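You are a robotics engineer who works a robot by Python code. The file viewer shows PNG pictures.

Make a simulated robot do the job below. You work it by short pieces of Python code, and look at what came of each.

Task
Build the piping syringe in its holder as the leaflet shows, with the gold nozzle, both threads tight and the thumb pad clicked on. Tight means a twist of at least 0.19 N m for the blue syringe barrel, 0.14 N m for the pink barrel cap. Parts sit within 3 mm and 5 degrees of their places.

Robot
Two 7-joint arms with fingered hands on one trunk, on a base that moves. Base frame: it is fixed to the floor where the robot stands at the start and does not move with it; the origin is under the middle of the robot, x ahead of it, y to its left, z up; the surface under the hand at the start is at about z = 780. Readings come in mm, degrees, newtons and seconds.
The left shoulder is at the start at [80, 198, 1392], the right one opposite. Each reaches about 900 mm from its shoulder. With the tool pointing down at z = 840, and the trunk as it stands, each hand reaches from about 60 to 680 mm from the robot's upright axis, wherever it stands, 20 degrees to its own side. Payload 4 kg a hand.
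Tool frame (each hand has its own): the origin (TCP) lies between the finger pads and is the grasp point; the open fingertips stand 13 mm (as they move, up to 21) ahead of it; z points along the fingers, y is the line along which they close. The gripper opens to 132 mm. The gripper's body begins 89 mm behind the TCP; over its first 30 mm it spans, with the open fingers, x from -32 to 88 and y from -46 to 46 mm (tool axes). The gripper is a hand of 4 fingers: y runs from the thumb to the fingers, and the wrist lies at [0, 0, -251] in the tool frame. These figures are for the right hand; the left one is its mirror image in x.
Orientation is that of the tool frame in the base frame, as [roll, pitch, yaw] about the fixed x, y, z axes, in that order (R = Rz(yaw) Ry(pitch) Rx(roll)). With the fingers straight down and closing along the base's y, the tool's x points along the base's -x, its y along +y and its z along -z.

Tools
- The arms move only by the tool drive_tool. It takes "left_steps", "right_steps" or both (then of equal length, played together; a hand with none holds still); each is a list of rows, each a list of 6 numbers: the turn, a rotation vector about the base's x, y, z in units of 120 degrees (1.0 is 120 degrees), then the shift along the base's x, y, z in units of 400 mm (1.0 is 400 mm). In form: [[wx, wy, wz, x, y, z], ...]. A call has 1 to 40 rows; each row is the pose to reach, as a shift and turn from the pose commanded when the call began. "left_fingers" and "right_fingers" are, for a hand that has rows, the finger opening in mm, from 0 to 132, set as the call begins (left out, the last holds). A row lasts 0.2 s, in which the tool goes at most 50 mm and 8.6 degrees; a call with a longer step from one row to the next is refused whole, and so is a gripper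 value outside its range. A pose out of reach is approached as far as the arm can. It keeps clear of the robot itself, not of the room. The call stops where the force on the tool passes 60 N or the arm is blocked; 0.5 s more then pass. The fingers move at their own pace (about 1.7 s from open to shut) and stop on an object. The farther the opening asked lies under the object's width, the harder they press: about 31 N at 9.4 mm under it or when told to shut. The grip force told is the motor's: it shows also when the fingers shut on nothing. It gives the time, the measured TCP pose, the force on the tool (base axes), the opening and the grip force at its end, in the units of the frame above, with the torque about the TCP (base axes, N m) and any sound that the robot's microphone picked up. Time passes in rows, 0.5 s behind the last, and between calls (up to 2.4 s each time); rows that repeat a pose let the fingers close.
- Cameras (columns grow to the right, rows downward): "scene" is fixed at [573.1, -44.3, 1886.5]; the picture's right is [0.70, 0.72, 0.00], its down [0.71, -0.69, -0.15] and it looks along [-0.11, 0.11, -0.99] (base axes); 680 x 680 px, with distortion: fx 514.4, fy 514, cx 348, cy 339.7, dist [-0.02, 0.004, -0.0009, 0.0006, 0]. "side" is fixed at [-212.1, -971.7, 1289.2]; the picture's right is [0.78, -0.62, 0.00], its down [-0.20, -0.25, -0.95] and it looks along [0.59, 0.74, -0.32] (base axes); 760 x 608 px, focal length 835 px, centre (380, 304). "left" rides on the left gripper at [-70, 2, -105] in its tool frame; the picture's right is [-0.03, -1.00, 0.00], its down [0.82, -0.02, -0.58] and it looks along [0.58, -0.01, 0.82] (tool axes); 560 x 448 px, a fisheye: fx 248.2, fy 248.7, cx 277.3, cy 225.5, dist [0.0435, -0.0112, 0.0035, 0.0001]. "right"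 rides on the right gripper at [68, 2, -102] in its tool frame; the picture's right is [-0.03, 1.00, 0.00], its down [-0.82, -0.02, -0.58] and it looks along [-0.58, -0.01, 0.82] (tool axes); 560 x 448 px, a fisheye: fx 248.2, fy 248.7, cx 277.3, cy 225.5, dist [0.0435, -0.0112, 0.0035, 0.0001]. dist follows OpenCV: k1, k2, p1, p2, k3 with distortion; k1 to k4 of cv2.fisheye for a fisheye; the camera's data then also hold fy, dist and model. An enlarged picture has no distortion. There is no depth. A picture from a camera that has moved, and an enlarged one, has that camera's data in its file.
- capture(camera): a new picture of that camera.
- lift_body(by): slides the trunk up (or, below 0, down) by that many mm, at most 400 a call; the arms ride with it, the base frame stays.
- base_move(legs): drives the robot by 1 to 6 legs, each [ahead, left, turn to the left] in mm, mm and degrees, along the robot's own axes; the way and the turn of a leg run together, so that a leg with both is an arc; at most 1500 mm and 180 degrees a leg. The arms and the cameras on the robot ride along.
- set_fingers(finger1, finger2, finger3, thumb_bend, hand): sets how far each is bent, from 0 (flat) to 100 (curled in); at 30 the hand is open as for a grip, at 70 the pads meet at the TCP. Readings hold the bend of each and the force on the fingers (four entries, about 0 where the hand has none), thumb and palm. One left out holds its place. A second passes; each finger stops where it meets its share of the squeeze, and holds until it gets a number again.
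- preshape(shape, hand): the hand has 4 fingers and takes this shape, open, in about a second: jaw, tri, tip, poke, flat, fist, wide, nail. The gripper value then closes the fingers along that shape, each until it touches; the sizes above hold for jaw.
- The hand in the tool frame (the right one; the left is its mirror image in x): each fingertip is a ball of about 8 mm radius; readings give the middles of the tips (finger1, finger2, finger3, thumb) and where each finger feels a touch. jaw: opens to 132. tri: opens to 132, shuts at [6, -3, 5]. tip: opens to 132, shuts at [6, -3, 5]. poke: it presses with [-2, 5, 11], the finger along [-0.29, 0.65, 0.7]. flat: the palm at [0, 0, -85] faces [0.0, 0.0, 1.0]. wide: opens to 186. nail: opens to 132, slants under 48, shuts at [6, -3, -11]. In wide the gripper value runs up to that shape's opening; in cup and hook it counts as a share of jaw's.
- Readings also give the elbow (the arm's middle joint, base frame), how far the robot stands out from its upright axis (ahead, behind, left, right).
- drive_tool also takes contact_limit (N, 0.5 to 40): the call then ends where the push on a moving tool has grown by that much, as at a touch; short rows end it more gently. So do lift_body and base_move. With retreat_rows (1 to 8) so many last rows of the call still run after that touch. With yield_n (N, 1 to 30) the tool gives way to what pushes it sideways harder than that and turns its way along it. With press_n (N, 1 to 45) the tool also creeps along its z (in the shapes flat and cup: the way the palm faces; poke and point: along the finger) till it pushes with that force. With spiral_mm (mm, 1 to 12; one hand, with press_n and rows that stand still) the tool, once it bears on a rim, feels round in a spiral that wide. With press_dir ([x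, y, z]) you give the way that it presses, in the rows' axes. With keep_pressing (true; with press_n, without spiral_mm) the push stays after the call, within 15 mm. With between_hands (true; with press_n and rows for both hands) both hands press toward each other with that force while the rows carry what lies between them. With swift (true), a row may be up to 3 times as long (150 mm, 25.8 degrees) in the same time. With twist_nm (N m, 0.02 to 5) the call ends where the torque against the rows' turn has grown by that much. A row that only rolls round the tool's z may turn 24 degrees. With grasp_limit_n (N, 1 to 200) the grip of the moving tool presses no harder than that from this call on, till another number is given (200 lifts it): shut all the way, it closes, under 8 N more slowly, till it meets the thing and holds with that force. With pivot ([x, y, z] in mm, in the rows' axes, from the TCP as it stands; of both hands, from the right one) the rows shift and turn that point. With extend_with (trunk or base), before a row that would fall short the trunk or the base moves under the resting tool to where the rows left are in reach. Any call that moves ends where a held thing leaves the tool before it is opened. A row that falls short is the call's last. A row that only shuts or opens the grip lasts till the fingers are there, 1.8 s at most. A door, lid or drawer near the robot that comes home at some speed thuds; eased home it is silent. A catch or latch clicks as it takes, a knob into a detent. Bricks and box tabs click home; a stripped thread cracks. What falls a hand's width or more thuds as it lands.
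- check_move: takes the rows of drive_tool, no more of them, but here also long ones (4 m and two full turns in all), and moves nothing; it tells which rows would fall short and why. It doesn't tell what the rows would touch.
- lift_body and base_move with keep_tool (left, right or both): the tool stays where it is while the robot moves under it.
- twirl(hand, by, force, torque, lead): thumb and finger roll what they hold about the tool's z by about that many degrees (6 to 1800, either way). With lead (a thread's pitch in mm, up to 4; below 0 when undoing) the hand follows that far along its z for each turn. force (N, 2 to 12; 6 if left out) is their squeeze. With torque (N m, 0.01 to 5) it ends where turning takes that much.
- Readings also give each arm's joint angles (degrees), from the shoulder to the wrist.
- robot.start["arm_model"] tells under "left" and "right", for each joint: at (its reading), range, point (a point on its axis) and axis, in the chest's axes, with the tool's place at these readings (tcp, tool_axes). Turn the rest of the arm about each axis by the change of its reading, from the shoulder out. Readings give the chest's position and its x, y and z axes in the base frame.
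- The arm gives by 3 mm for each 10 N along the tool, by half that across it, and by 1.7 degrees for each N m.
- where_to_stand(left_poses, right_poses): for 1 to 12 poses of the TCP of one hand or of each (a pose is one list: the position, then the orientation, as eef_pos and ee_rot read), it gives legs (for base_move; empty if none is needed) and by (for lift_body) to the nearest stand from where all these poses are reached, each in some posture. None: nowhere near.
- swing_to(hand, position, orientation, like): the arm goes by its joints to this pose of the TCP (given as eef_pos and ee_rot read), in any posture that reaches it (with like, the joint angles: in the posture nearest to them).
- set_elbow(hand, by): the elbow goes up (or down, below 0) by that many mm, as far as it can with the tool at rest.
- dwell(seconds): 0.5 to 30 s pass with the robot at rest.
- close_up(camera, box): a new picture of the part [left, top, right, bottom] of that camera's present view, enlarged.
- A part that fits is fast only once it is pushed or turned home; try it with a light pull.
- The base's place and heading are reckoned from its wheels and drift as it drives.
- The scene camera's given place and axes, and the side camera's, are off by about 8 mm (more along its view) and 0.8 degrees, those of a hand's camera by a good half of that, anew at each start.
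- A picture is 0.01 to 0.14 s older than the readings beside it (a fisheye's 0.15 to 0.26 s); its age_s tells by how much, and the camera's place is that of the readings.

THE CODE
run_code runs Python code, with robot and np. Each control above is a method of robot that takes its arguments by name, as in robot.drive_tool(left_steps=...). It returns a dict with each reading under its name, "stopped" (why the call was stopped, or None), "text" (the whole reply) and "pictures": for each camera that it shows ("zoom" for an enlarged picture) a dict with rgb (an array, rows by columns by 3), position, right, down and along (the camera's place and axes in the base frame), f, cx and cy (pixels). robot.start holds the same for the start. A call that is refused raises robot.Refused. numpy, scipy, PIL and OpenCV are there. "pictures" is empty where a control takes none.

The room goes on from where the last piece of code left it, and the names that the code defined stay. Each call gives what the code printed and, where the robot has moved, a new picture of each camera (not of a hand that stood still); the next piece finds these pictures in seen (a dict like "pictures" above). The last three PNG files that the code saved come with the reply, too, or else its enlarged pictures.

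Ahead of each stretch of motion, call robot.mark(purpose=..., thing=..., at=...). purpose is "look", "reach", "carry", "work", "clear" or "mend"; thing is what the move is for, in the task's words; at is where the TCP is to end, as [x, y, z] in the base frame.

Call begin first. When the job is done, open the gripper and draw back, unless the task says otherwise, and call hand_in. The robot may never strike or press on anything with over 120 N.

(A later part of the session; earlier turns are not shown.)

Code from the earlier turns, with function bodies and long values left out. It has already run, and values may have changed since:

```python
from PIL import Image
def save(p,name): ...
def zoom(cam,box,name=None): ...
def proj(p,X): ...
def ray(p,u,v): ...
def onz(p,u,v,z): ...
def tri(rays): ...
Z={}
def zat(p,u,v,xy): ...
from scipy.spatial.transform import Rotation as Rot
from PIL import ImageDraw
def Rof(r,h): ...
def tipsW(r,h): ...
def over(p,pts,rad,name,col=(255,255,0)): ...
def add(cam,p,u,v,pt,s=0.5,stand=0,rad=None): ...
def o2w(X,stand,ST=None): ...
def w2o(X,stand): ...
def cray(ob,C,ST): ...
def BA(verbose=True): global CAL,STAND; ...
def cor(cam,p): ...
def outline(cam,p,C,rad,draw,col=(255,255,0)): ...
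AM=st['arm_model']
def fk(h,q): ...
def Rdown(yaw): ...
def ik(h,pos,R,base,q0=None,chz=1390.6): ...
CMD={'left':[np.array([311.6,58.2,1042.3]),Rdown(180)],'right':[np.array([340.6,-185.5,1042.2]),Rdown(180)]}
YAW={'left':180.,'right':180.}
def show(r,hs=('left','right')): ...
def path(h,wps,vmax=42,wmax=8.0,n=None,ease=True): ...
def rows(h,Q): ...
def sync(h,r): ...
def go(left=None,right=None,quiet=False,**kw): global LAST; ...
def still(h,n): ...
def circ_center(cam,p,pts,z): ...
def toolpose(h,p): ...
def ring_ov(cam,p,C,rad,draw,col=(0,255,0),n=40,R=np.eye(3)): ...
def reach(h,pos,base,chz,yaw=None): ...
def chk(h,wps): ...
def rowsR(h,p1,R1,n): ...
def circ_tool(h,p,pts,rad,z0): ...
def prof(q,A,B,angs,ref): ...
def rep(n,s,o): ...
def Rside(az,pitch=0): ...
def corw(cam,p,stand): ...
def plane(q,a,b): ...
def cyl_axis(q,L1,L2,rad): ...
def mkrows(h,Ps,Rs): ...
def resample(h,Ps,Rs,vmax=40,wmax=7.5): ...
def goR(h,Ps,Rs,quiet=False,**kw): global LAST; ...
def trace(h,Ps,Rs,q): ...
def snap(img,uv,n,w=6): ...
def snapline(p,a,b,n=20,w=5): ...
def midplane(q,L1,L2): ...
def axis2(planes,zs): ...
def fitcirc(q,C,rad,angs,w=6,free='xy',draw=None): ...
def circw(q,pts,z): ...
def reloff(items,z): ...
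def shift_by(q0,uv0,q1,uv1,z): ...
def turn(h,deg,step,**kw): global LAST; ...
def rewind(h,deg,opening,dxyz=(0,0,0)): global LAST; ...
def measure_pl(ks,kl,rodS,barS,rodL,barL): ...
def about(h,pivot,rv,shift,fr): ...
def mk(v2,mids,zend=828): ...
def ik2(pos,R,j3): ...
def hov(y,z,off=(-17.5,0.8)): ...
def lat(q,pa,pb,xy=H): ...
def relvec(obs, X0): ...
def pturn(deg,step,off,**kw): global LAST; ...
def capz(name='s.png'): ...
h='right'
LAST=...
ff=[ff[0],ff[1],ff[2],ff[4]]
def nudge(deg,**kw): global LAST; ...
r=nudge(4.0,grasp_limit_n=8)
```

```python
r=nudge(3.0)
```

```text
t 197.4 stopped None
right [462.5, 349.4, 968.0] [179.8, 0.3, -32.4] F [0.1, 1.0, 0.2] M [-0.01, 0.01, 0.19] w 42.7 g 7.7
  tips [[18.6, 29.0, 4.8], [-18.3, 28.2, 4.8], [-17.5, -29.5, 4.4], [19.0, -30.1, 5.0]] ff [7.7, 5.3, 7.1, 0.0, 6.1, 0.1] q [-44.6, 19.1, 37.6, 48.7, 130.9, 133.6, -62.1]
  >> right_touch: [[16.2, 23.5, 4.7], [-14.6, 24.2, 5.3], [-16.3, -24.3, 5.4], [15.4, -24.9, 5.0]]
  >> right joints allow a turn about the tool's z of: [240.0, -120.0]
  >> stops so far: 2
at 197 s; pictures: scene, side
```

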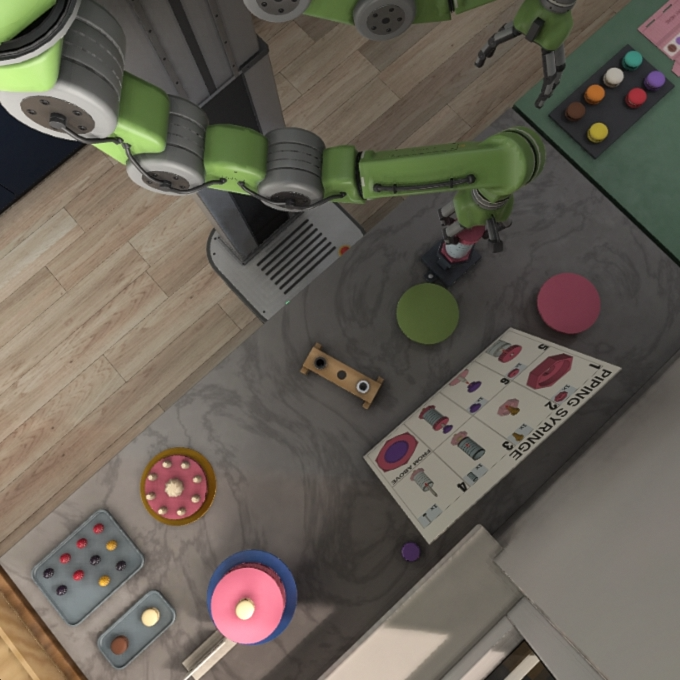

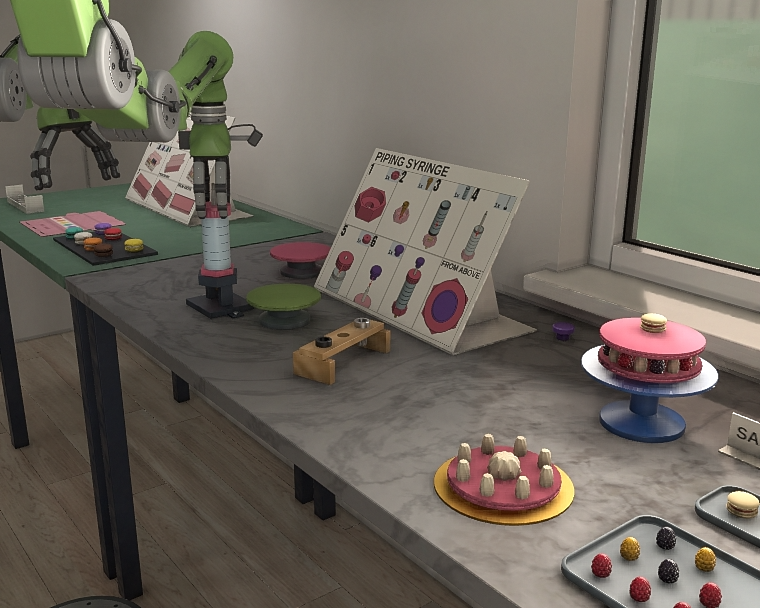

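```python
r=nudge(2.0)
Z['capT']=capz()
```

```text
t 198.4 stopped None
right [463.0, 349.0, 968.2] [179.7, 0.1, -34.3] F [-0.3, 0.7, -0.5] M [0.0, 0.04, 0.16] w 42.7 g 8.5
  tips [[18.6, 29.0, 4.8], [-18.3, 28.2, 4.8], [-17.5, -29.5, 4.4], [19.0, -30.1, 5.0]] ff [7.9, 5.4, 7.4, 0.0, 5.9, 0.0] q [-44.6, 19.4, 37.3, 48.7, 130.5, 133.7, -60.4]
  >> right_touch: [[16.1, 24.4, 5.4], [-15.8, 24.5, 4.6], [-15.9, -24.0, 5.8], [14.7, -25.1, 4.7]]
  >> right joints allow a turn about the tool's z of: [240.0, -120.0]
  >> stops so far: 2
at 198 s; pictures: scene, side, s.png
```

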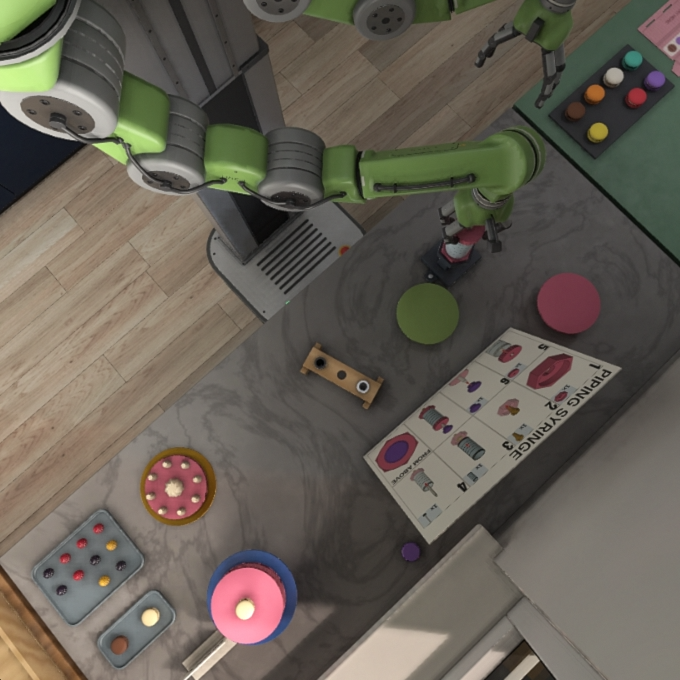

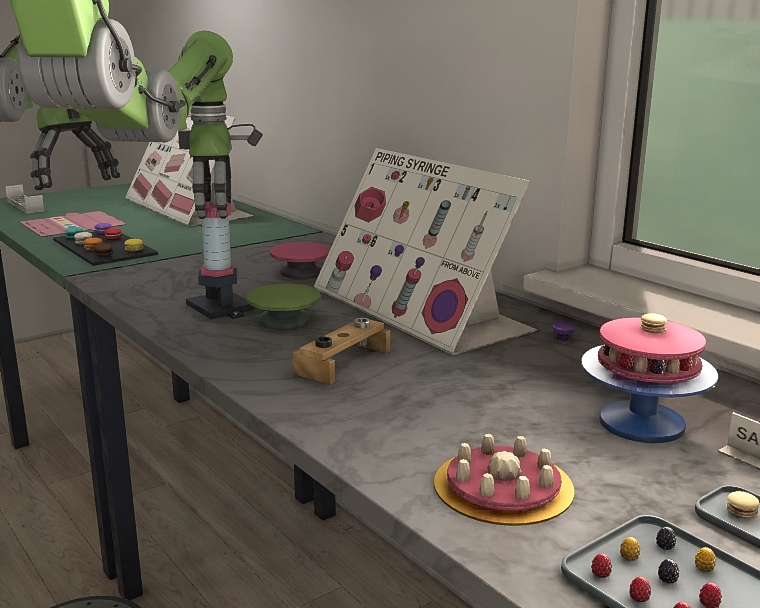

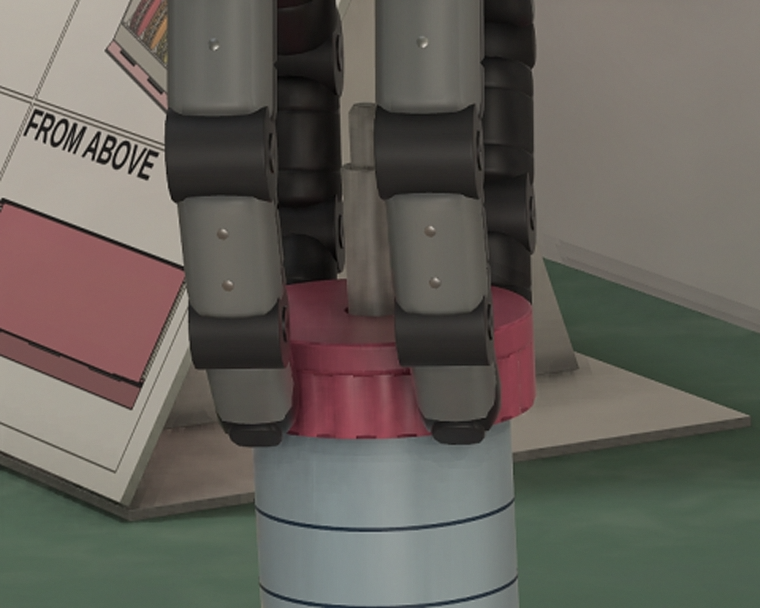

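```python
def mz(n=4):
    global LAST
    v=[]
    for i in range(n):
        r=robot.dwell(seconds=0.5);v.append(r['right_moment'][2])
    LAST=r;print(v,np.mean(v).round(3));return r
r=mz(4);print([l for l in r['text'].split('\n') if 'mean' in l or 'sound' in l])
```

```text
[0.18, 0.14, 0.13, 0.15] 0.15
['left_mean force: [-0.04, 0.01, 0.24]', 'right_mean force: [-0.23, 0.27, 0.19]']
at 200 s; pictures: scene, side
```

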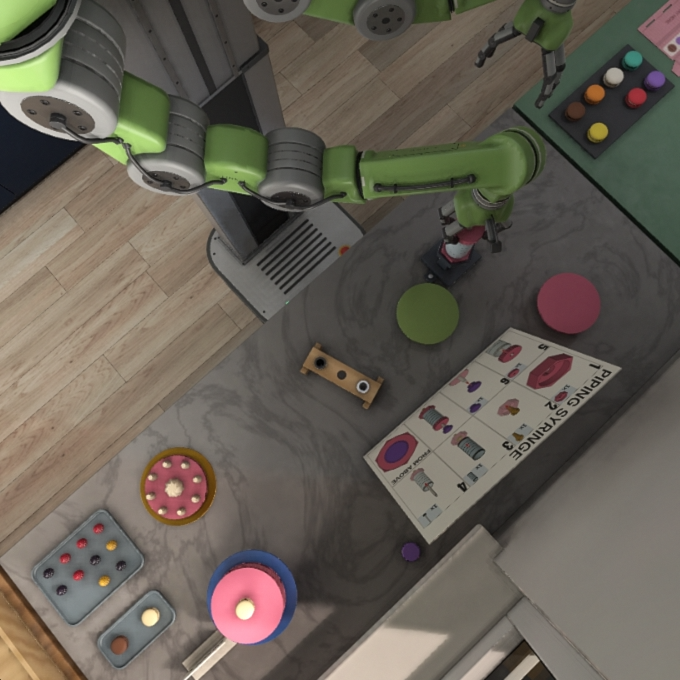

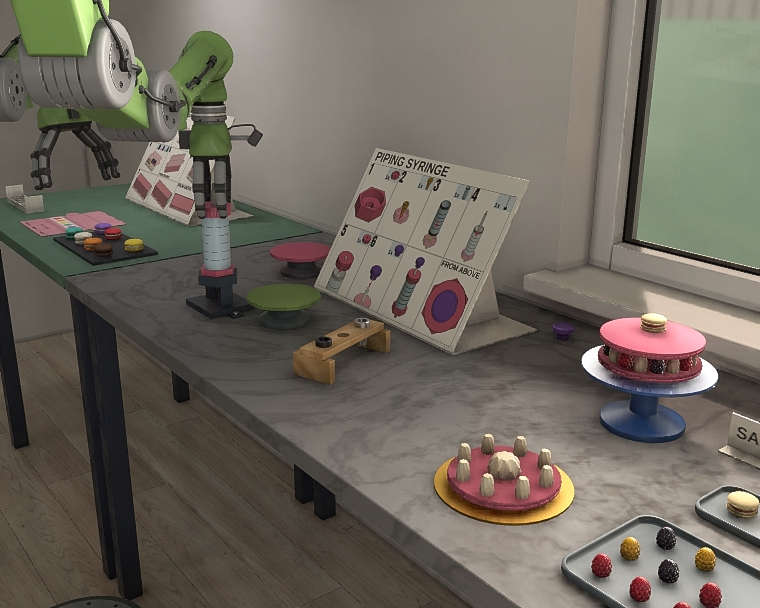

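```python
r=nudge(6.0)
r=mz(2)
```

```text
t 202.8 stopped None
right [462.9, 349.2, 967.1] [179.8, 0.2, -40.0] F [-0.4, 3.0, 1.0] M [0.01, 0.04, 0.26] w 43.7 g 8.5
  tips [[17.4, 29.3, 5.4], [-18.3, 28.2, 4.8], [-17.5, -29.5, 4.4], [18.9, -30.4, 4.7]] ff [7.5, 5.5, 8.6, 0.0, 5.9, 0.0] q [-44.4, 19.3, 36.6, 49.9, 130.5, 134.1, -55.0]
  >> right_touch: [[16.2, 24.1, 5.3], [-14.7, 23.6, 5.0], [-16.1, -23.9, 5.5], [15.1, -24.1, 5.2]]
  >> right joints allow a turn about the tool's z of: [230.0, -130.0]
  >> stops so far: 2
[0.21, 0.22] 0.215
at 204 s; pictures: scene, right, side
```

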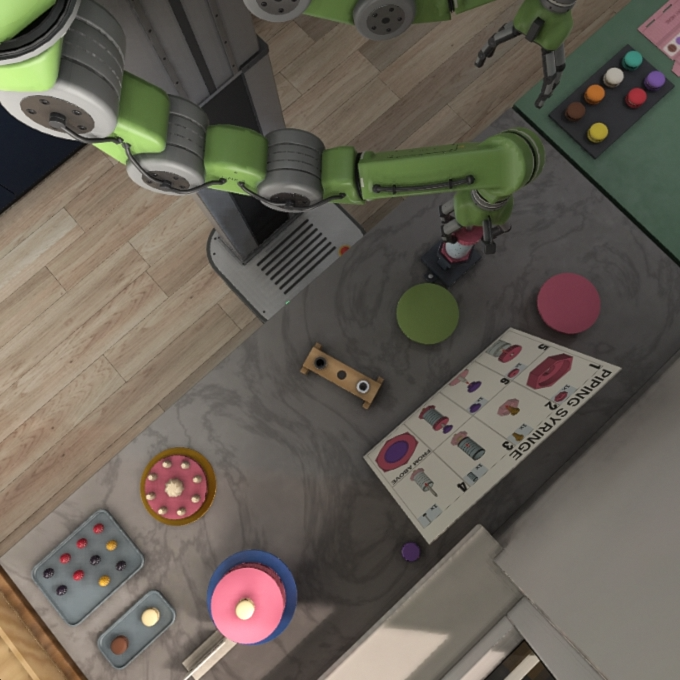

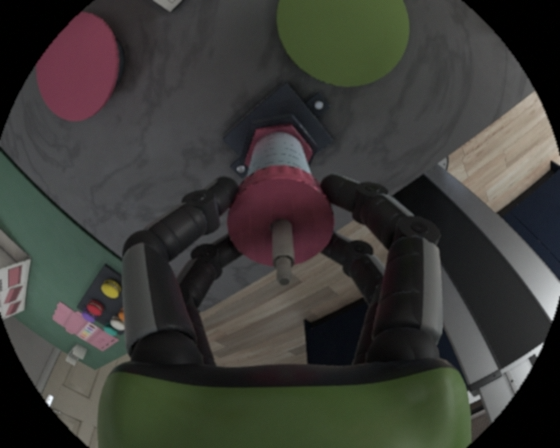

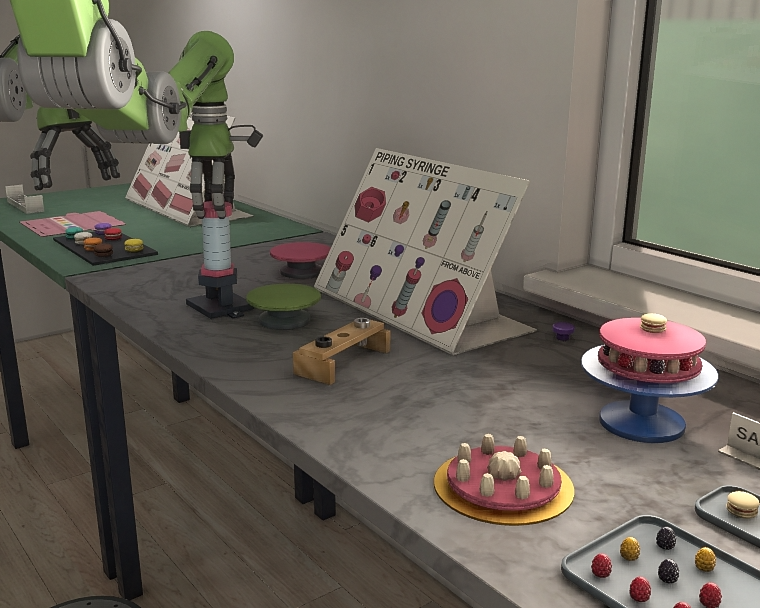

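```python
print(YAW,CMD['right'][0],LAST['robot x, y, heading'],LAST['left_eef_pos'],LAST['left_ee_rot'],LAST['left_joint angles'])
print(AM['left']['range'])
qL=LAST['left_joint angles'];pL=np.array(LAST['left_eef_pos']);RL=Rof(LAST,'left')
for a in np.linspace(0,1,6):
    b=[9.9+a*230,178.4-a*278,0.2]
    qL,e,pts=ik('left',pL,RL,b,q0=qL,chz=1393.5);print(np.round(b),qL.round(0),round(e,1),'elb',pts[3].round(0),'wr',pts[5].round(0))
p=zoom('scene',[330,440,530,640],'a.png');Z['padsc']=p
p=zoom('side',[430,160,650,370],'b.png');Z['padsd']=p
```

```text
{'left': np.float64(258.1), 'right': np.float64(319.3)} [461.8 349.2 968.3] [9.9, 178.4, 0.2] [316.5, 613.3, 998.4] [-180.0, -14.1, -81.7] [53.9, -33.4, 86.2, 55.8, 116.2, 164.6, -116.3]
[[-107.0, 107.0], [-66.0, 124.0], [-26.0, 95.0], [2.0, 147.0], [-164.0, 164.0], [-164.0, 164.0], [-172.0, 172.0]]
[ 10. 178.   0.] [  54.  -32.   85.   55.  117.  164. -115.] 0.0 elb [ 130.  431. 1180.] wr [ 308.  674. 1242.]
[ 56. 123.   0.] [  64.  -26.   87.   45.  117.  162. -125.] 0.0 elb [ 175.  401. 1192.] wr [ 308.  674. 1242.]
[102.  67.   0.] [  73.  -16.   84.   36.  117.  159. -132.] 0.0 elb [ 218.  383. 1203.] wr [ 308.  674. 1242.]
[148.  12.   0.] [  80.   -2.   75.   29.  118.  156. -137.] 0.0 elb [ 256.  373. 1213.] wr [ 308.  674. 1242.]
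[194. -44.   0.] [  86.   15.   61.   24.  121.  150. -139.] 0.0 elb [ 288.  368. 1226.] wr [ 308.  674. 1242.]
[ 240. -100.    0.] [  91.   35.   40.   20.  127.  141. -137.] 0.0 elb [ 314.  367. 1250.] wr [ 308.  674. 1242.]
at 204 s; pictures: a.png, b.png
```

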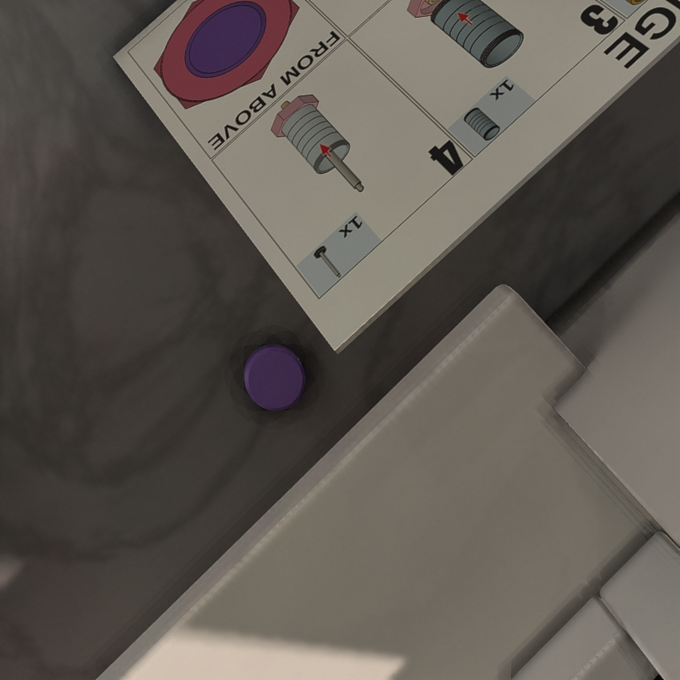

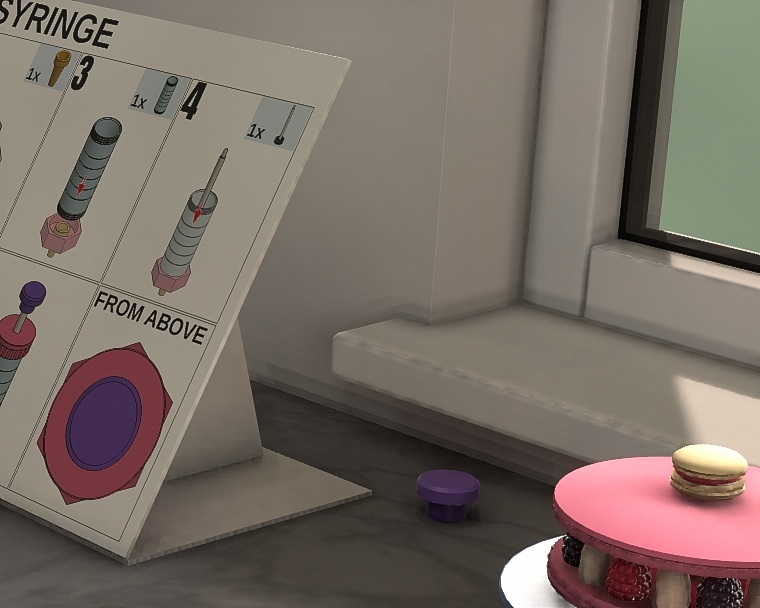

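```python
qa=cor('scene',Z['padsc']);qb=cor('side',Z['padsd'])
for nm,a,b in [('pad',(274.5,378),(448.5,480)),('leaf top',(338,351),(350,60)),('leaf bot',(114,57),(127,558)),('sill corner',(503,287),(337,335)),('wall corner',(555,402),(432,322))]:
    X,e=tri([ray(qa,*a),ray(qb,*b)]);print(nm,X.round(1),np.round(e,1))
print('foot corner',onz(qb,372,491,783).round(0),'prop',onz(qb,263,456,783).round(0),onz(qb,168,478,783).round(0))
print('sill edge',onz(qa,100,678,851).round(0),onz(qa,300,480,851).round(0))
```

```text
pad [ 840.  -143.9  800.2] [0.3 0.3]
leaf top [ 791.6  -92.3 1042.3] [0.4 0.4]
leaf bot [641.2 -85.1 783.9] [0.3 0.3]
sill corner [884.5 -11.5 846.6] [2. 2.]
wall corner [947.3 -34.7 848.6] [1.7 1.7]
foot corner [827. -99. 783.] prop [820. -17. 783.] [748.  -8. 783.]
sill edge [ 874. -320.  851.] [ 876. -167.  851.]
at 204 s; pictures: none, as the robot has not moved
```

```python
p=zoom('side',[110,10,310,170]);q=cor('side',p)
im=Image.fromarray(np.clip(p['rgb']*1.5,0,255).astype(np.uint8));d=ImageDraw.Draw(im)
T=o2w(np.array(LAST['right_eef_pos']),1);n=np.array([0.89,-0.456,0])
for z in range(90,320,20):
    for s in (-50,-40,-30,0,30,40,50):
        u,v=proj(q,np.array([T+[0,0,z]+n*s]))[0];d.ellipse([u-1.5,v-1.5,u+1.5,v+1.5],fill=(255,0,0) if s else (255,255,0))
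    d.text((u+6,v-5),str(z),fill=(255,255,255))
im.save('a.png')
p=zoom('scene',[400,100,580,280]);q=cor('scene',p)
im=Image.fromarray(np.clip(p['rgb']*1.5,0,255).astype(np.uint8));d=ImageDraw.Draw(im)
a=np.radians(np.arange(0,360,10))
for z,rr,col in ((251,50,(255,0,0)),(251,40,(255,255,0))):
    for u,v in proj(q,T+[0,0,z]+rr*np.c_[np.cos(a),np.sin(a),0*a]): d.ellipse([u-1.5,v-1.5,u+1.5,v+1.5],fill=col)
im.save('b.png');print(LAST['right_elbow'],LAST['right_joint angles'])
```

```text
[246.1, 130.8, 1173.4] [-44.4, 19.3, 36.7, 49.9, 130.5, 134.1, -55.0]
at 204 s; pictures: a.png, b.png
```

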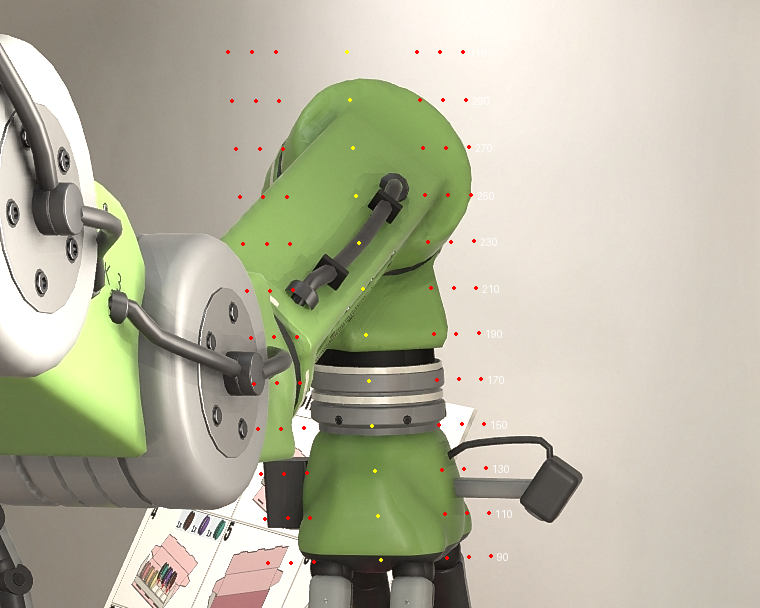

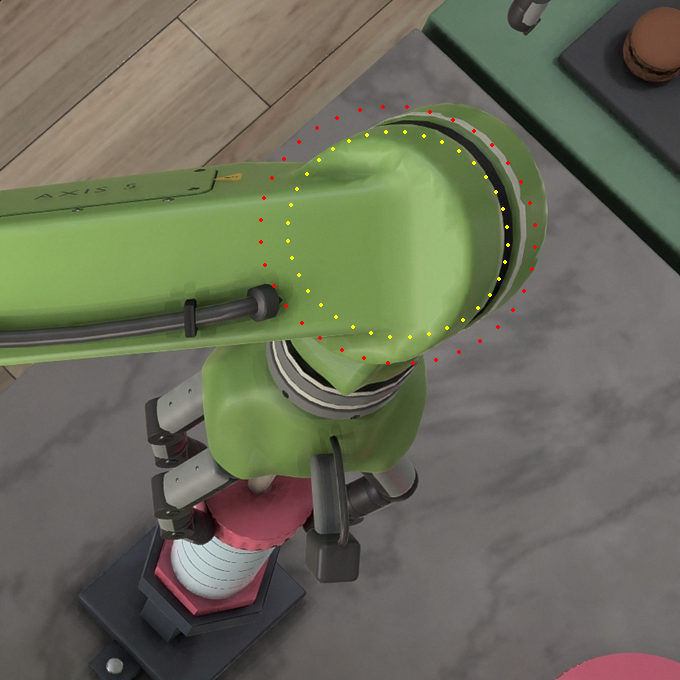

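```python
c0=CMD['right'][0].copy();y0=YAW['right']
Q=path('right',[[c0[0],c0[1],1000,y0-12],[c0[0],c0[1]-3,1036,y0-34],[468,260,1044,y0-68],[480,48,995,185]],vmax=34,wmax=8.2)
Q=np.vstack([still('right',1),Q])
c=robot.check_move(right_steps=rows('right',Q));print(len(Q),c['text'][:300]);print(Q.round(0))
if c['text'].startswith('every row'):
    robot.mark(purpose='clear',thing='pink barrel cap',at=[480,48,995])
    r=go(right=Q,right_fingers=62,grasp_limit_n=15)
    Z['capF']=zoom('side',[165,165,265,245],'s.png')
```

```text
19 every row is in reach
right fingertips at the last pose, as now bent (base frame): [[460.0, 74.0, 990.0], [496.0, 78.0, 990.0], [501.0, 21.0, 989.0], [464.0, 17.0, 989.0]]
[[ 462.  349.  968.  319.]
 [ 462.  349.  981.  315.]
 [ 462.  349. 1001.  307.]
 [ 462.  349. 1018.  298.]
 [ 462.  347. 1032.  290.]
 [ 462.  344. 1037.  282.]
 [ 463.  330. 1040.  274.]
 [ 465.  306. 1042.  266.]
 [ 467.  279. 1044.  258.]
 [ 468.  255. 1044.  249.]
 [ 470.  232. 1043.  241.]
 [ 471.  207. 1040.  233.]
 [ 473.  183. 1036.  225.]
 [ 474.  157. 1030.  217.]
 [ 476.  130. 1023.  209.]
 [ 477.  103. 1014.  201.]
 [ 479.   74. 1005.  192.]
 [ 480.   55.  998.  187.]
 [ 480.   48.  995.  185.]]
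t 209.0 stopped None
right [484.5, 46.5, 993.3] [179.9, -0.1, -174.9] F [0.6, 0.7, 1.1] M [0.02, 0.0, 0.02] w 61.4 g 0.0
  tips [[17.5, 39.0, 5.6], [-17.9, 39.0, 5.3], [-18.2, -38.9, 4.6], [19.2, -39.1, 4.7]] ff [0.1, 0.1, 0.1, 0.0, 0.1, 0.0] q [-9.2, -11.4, 54.9, 74.8, 105.2, 164.6, 19.5]
  >> right joints allow a turn about the tool's z of: [150.0, -220.0]
  >> stops so far: 2
at 209 s; pictures: scene, right, side, s.png
```

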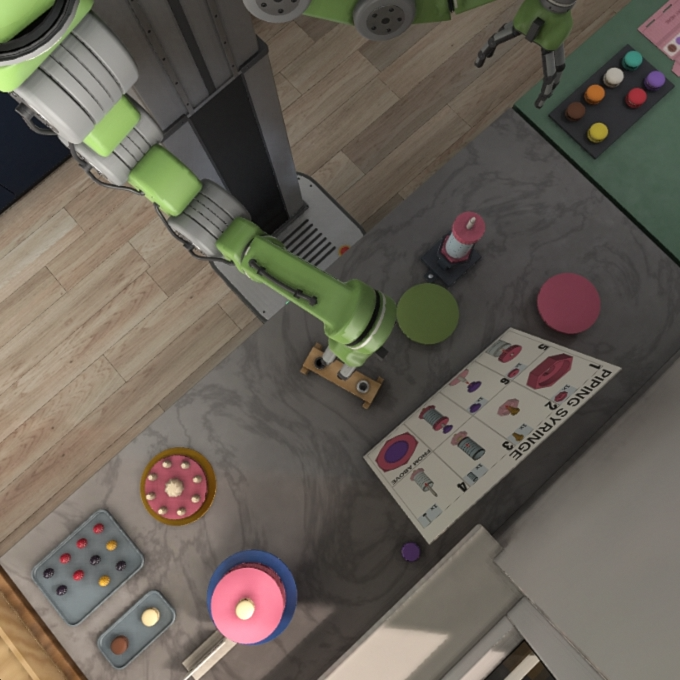

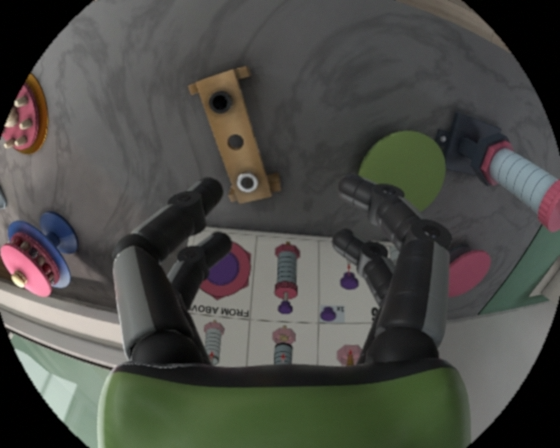

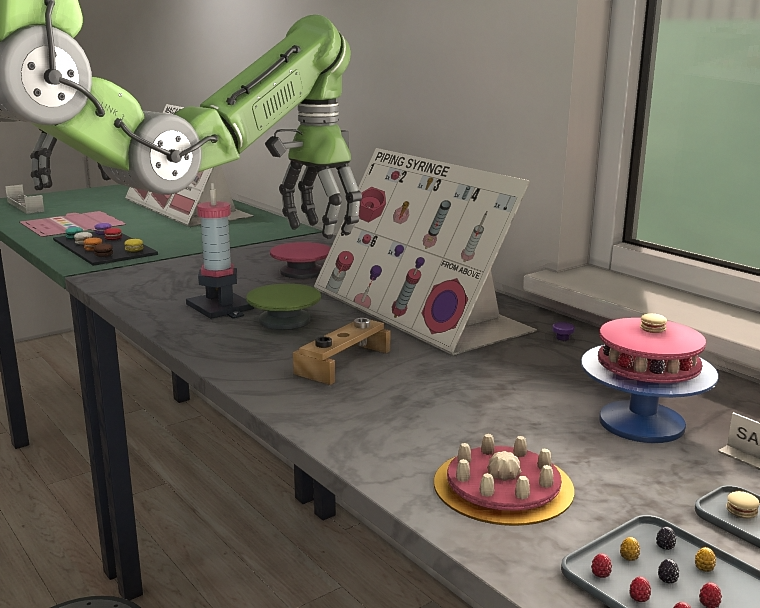

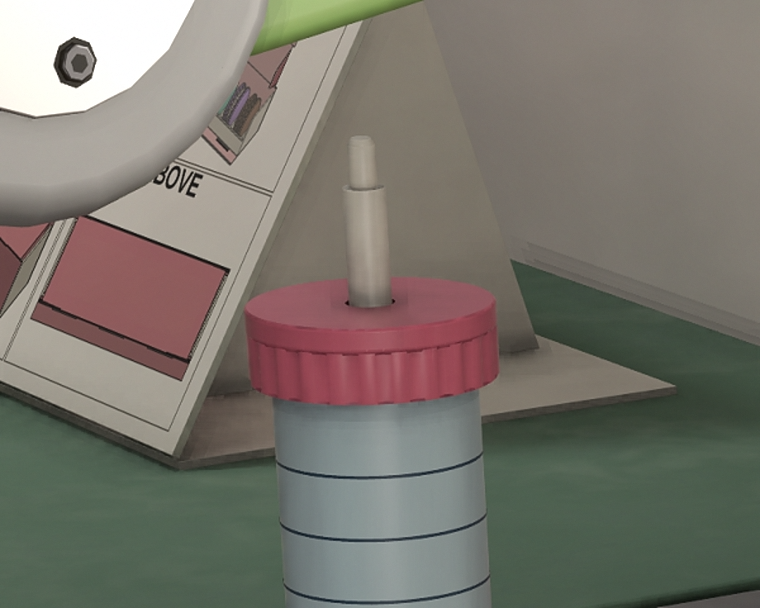

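```python
robot.mark(purpose='reach',thing='purple thumb pad',at=[824,-144,801])
b0=LAST['robot x, y, heading'];p0=np.array(LAST['right_eef_pos'])
r=robot.base_move(legs=[[230,-278,0]],keep_tool='left');LAST=r;show(r);print(r['robot x, y, heading'],r['chest position'],r['right_elbow'],r['left_elbow'])
```

```text
t 216.9 stopped None
left [316.2, 617.7, 1000.4] [-180.0, -14.2, -81.1] F [-0.7, -0.2, 0.5] M [0.01, -0.02, 0.01] w 120.3 g 0.1
  tips [[-17.5, 67.6, 6.0], [18.7, 68.4, 5.4], [18.2, -68.8, 5.3], [-19.3, -68.1, 4.7]] ff [0.0, 0.0, 0.0, 0.1, 0.0, 0.0] q [91.5, 33.7, 43.0, 18.6, 127.3, 140.7, -137.5]
right [722.5, -221.0, 994.6] [-179.9, -0.1, -174.5] F [-0.4, -0.6, 0.5] M [-0.01, 0.03, -0.01] w 61.4 g 0.1
  tips [[17.5, 39.0, 5.6], [-17.9, 39.0, 5.3], [-18.2, -38.9, 4.6], [19.2, -39.1, 4.7]] ff [0.0, 0.1, 0.0, 0.0, 0.0, 0.1] q [-9.1, -11.2, 54.5, 74.8, 105.4, 164.4, 19.5]
  >> stops so far: 2
[246.7, -91.2, 0.5] [250.5, -91.2, 1394.7] [438.1, -270.5, 1131.9] [319.3, 370.5, 1252.8]
at 217 s; pictures: scene, right, left, side
```

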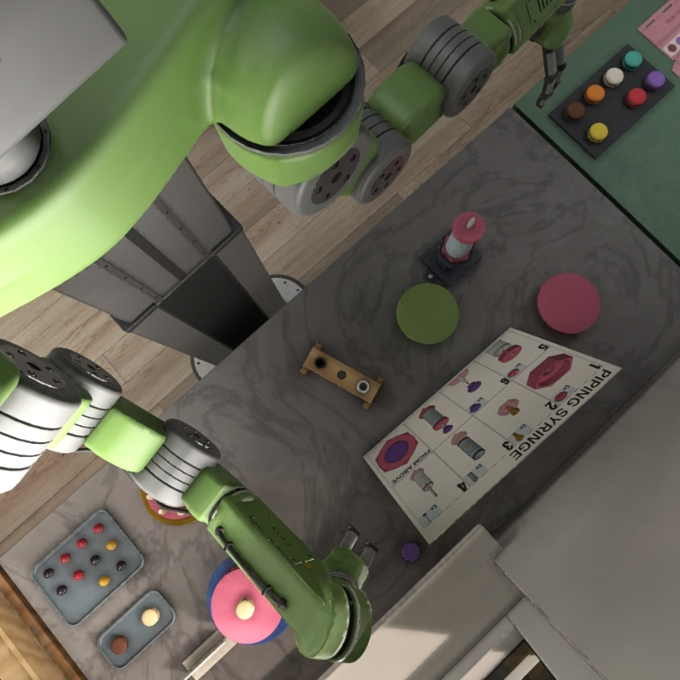

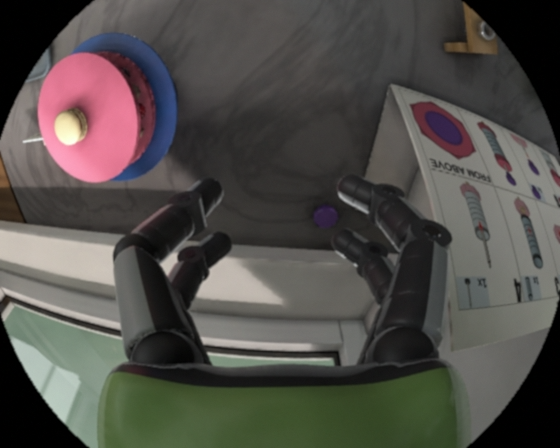

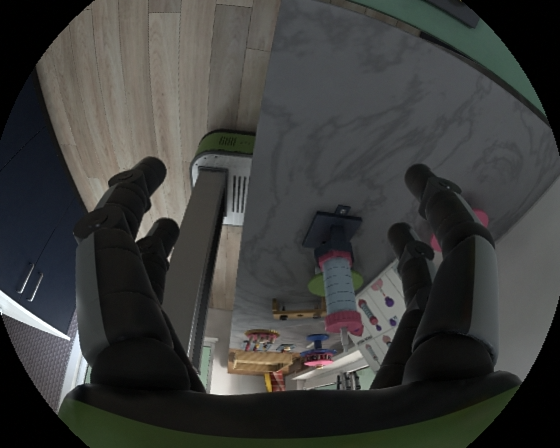

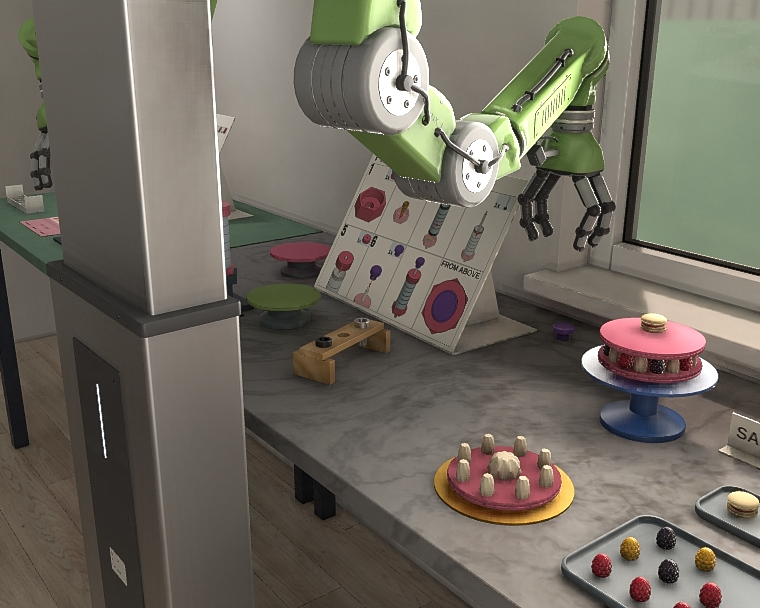

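```python
sync('right',LAST);print(CMD['right'][0],YAW)
p=Z['pad1']=zoom('right',[285,175,365,255]);Image.fromarray(np.clip(p['rgb']*2,0,255).astype(np.uint8)).save('a.png')
p=Z['pad1b']=zoom('right',[400,300,500,400]);Image.fromarray(np.clip(p['rgb']*1.3,0,255).astype(np.uint8)).save('b.png')
p=Z['pad1c']=zoom('side',[538,312,588,352]);Image.fromarray(np.clip(p['rgb']*1.6,0,255).astype(np.uint8)).save('c.png')
```

```text
[ 722.5 -221.   994.6] {'left': np.float64(258.1), 'right': np.float64(185.5)}
at 217 s; pictures: a.png, b.png, c.png
```

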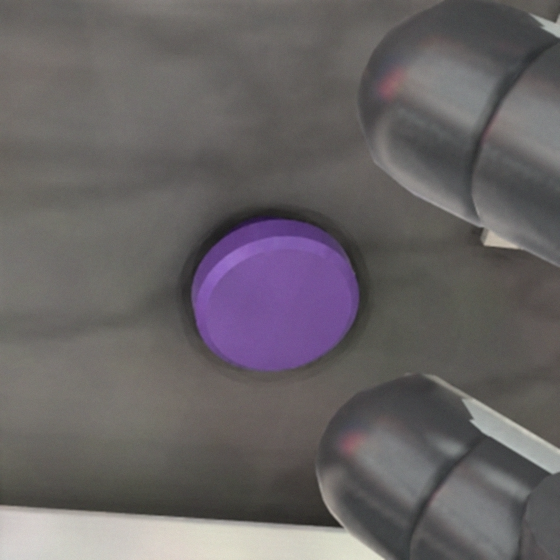

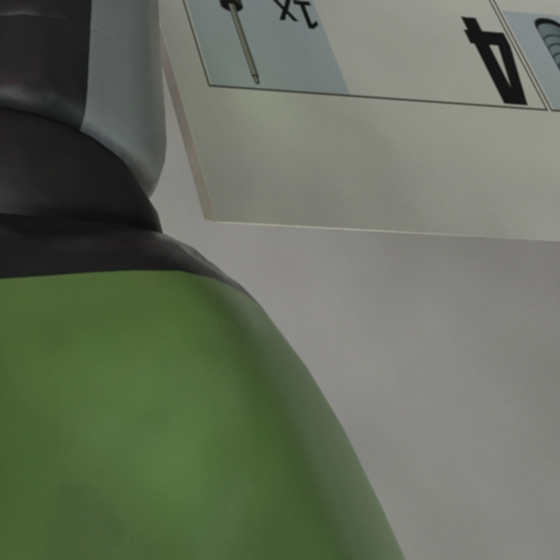

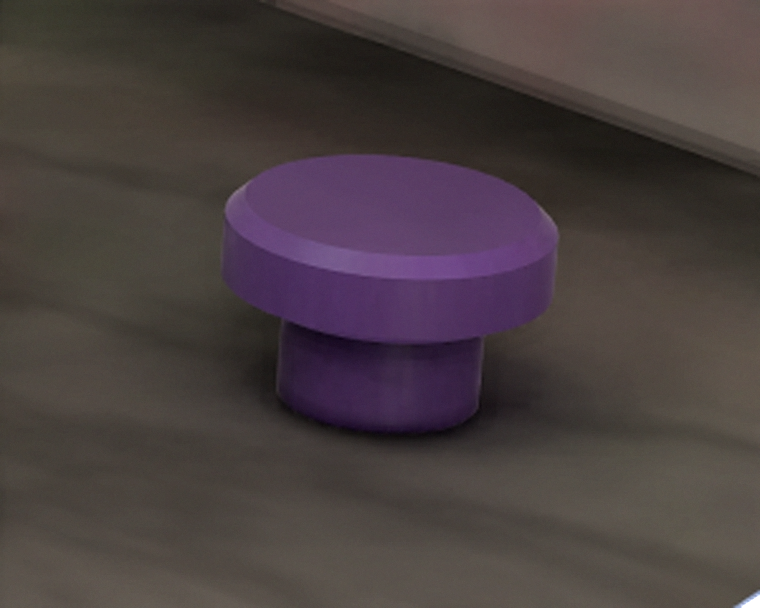

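```python
q=cor('right',Z['pad1'])
Pd,rp=circw(q,[(208,312),(355,300),(285,250),(275,369),(230,268),(335,268),(330,350),(222,348)],802.5);print(Pd,rp)
Lc=onz(cor('right',Z['pad1b']),213,221,1042.3);print('corner',Lc)
yp=184.
def Rt(yaw,tilt): return Rot.from_euler('x',tilt,degrees=True).as_matrix()@Rdown(yaw)
Rg=Rt(yp,3.0);print('wrist offset',Rg@[0,0,-251])
def tcp_for(P,z,R): return np.r_[P[:2],z]-R@[-18,0.5,6.0]
Th=tcp_for(Pd,825,Rg)+[0,-3,0];print(Th)
W=path('right',[[775,-205,915,184.5],[Th[0]-8,Th[1]-14,860,yp],[Th[0],Th[1],Th[2],yp]],vmax=32)
Ps=list(W[:,:3]);Rs=[Rt(w[3],3.0*min(1,(i+1)/4)) for i,w in enumerate(W)]
print(robot.check_move(right_steps=mkrows('right',Ps+[tcp_for(Pd,797,Rg)],Rs+[Rg]))['text'][:400])
trace('right',Ps+[tcp_for(Pd,797,Rg)],Rs+[Rg],LAST['right_joint angles'])
```

```text
[ 840.48837993 -141.99975154  802.5       ] 15.979969660269072
corner [ 798.36507674  -84.4950831  1042.3       ]
wrist offset [  0.         -13.13632502 250.65601322]
[ 822.56710526 -147.06576149  830.89995908]
every row is in reach
right fingertips at the last pose, as now bent (base frame): [[801.0, -107.0, 798.0], [837.0, -104.0, 798.0], [842.0, -182.0, 794.0], [805.0, -184.0, 794.0]]
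[ 731. -220.  981.] z [-0.    0.01 -1.  ] q [ -9.  -6.  47.  76. 110. 161.  23.] 0.0 wrist [ 731. -224. 1233.] elb [ 447. -269. 1125.]
[ 746. -217.  958.] z [-0.    0.03 -1.  ] q [ -8.  -0.  37.  77. 118. 152.  31.] 0.0 wrist [ 746. -224. 1209.] elb [ 457. -268. 1115.]
[ 762. -211.  935.] z [-0.    0.04 -1.  ] q [ -8.   5.  30.  76. 126. 143.  38.] 0.0 wrist [ 762. -221. 1186.] elb [ 467. -267. 1111.]
[ 777. -204.  912.] z [-0.    0.05 -1.  ] q [ -8.   9.  24.  73. 133. 135.  45.] 0.0 wrist [ 777. -217. 1163.] elb [ 478. -264. 1110.]
[ 793. -190.  893.] z [-0.    0.05 -1.  ] q [-10.  14.  19.  68. 138. 127.  51.] 0.0 wrist [ 793. -203. 1144.] elb [ 492. -258. 1113.]
[ 807. -173.  875.] z [-0.    0.05 -1.  ] q [-12.  20.  15.  63. 142. 120.  57.] 0.0 wrist [ 807. -186. 1126.] elb [ 506. -250. 1119.]
[ 817. -157.  854.] z [-0.    0.05 -1.  ] q [-13.  24.  11.  58. 146. 113.  63.] 0.0 wrist [ 817. -171. 1105.] elb [ 519. -242. 1125.]
[ 821. -150.  837.] z [-0.    0.05 -1.  ] q [-14.  27.   8.  54. 149. 107.  66.] 0.0 wrist [ 821. -163. 1088.] elb [ 526. -238. 1129.]
[ 823. -147.  831.] z [-0.    0.05 -1.  ] q [-14.  29.   6.  53. 150. 105.  67.] 0.0 wrist [ 823. -160. 1082.] elb [ 529. -236. 1131.]
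[ 823. -144.  803.] z [-0.    0.05 -1.  ] q [-14.  32.   2.  47. 154.  97.  71.] 0.0 wrist [ 823. -157. 1054.] elb [ 536. -233. 1135.]
at 217 s; pictures: scene, side
```

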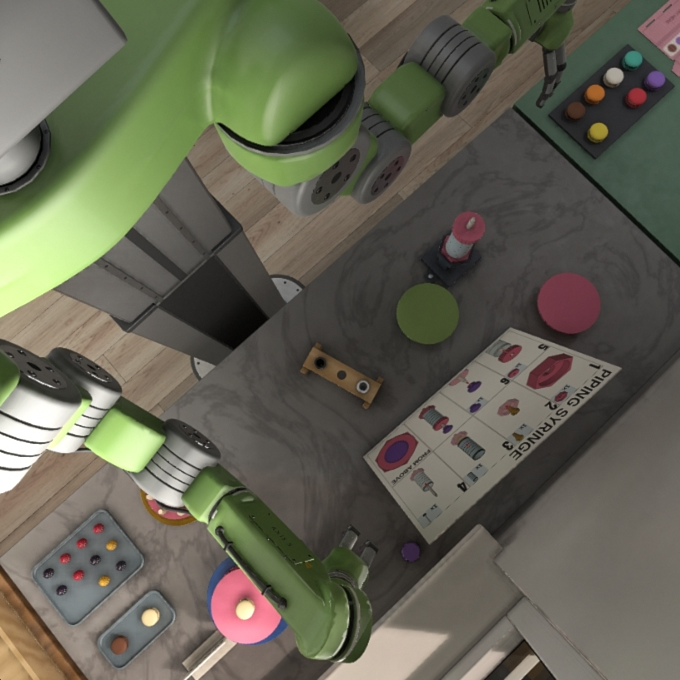

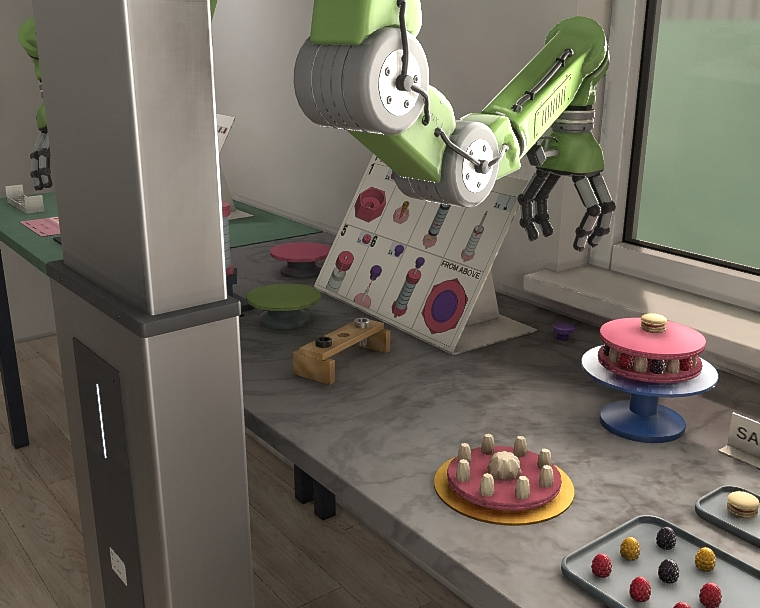

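```python
r=goR('right',Ps,Rs,right_fingers=58);YAW['right']=yp
p=Z['pad2']=zoom('right',[215,150,345,280]);Image.fromarray(np.clip(p['rgb']*1.8,0,255).astype(np.uint8)).save('a.png')
p=Z['pad2s']=zoom('side',[490,160,640,350]);Image.fromarray(np.clip(p['rgb']*1.4,0,255).astype(np.uint8)).save('b.png')
p=Z['pad2c']=zoom('scene',[350,480,510,640]);Image.fromarray(np.clip(p['rgb']*1.4,0,255).astype(np.uint8)).save('c.png')
```

```text
t 219.1 stopped None
right [820.8, -147.3, 830.1] [177.0, 0.0, -175.6] F [0.2, -0.7, 0.1] M [0.0, 0.0, -0.02] w 58.6 g 0.0
  tips [[17.5, 36.9, 3.8], [-17.4, 35.8, 5.3], [-18.3, -36.4, 5.6], [18.9, -37.2, 5.1]] ff [0.0, 0.0, 0.1, 0.0, 0.0, 0.0] q [-13.9, 26.4, 9.6, 52.3, 149.3, 106.1, 66.4]
  >> right joints allow a turn about the tool's z of: [100.0, -240.0]
  >> stops so far: 2
at 219 s; pictures: scene, right, side, a.png, b.png, c.png
```

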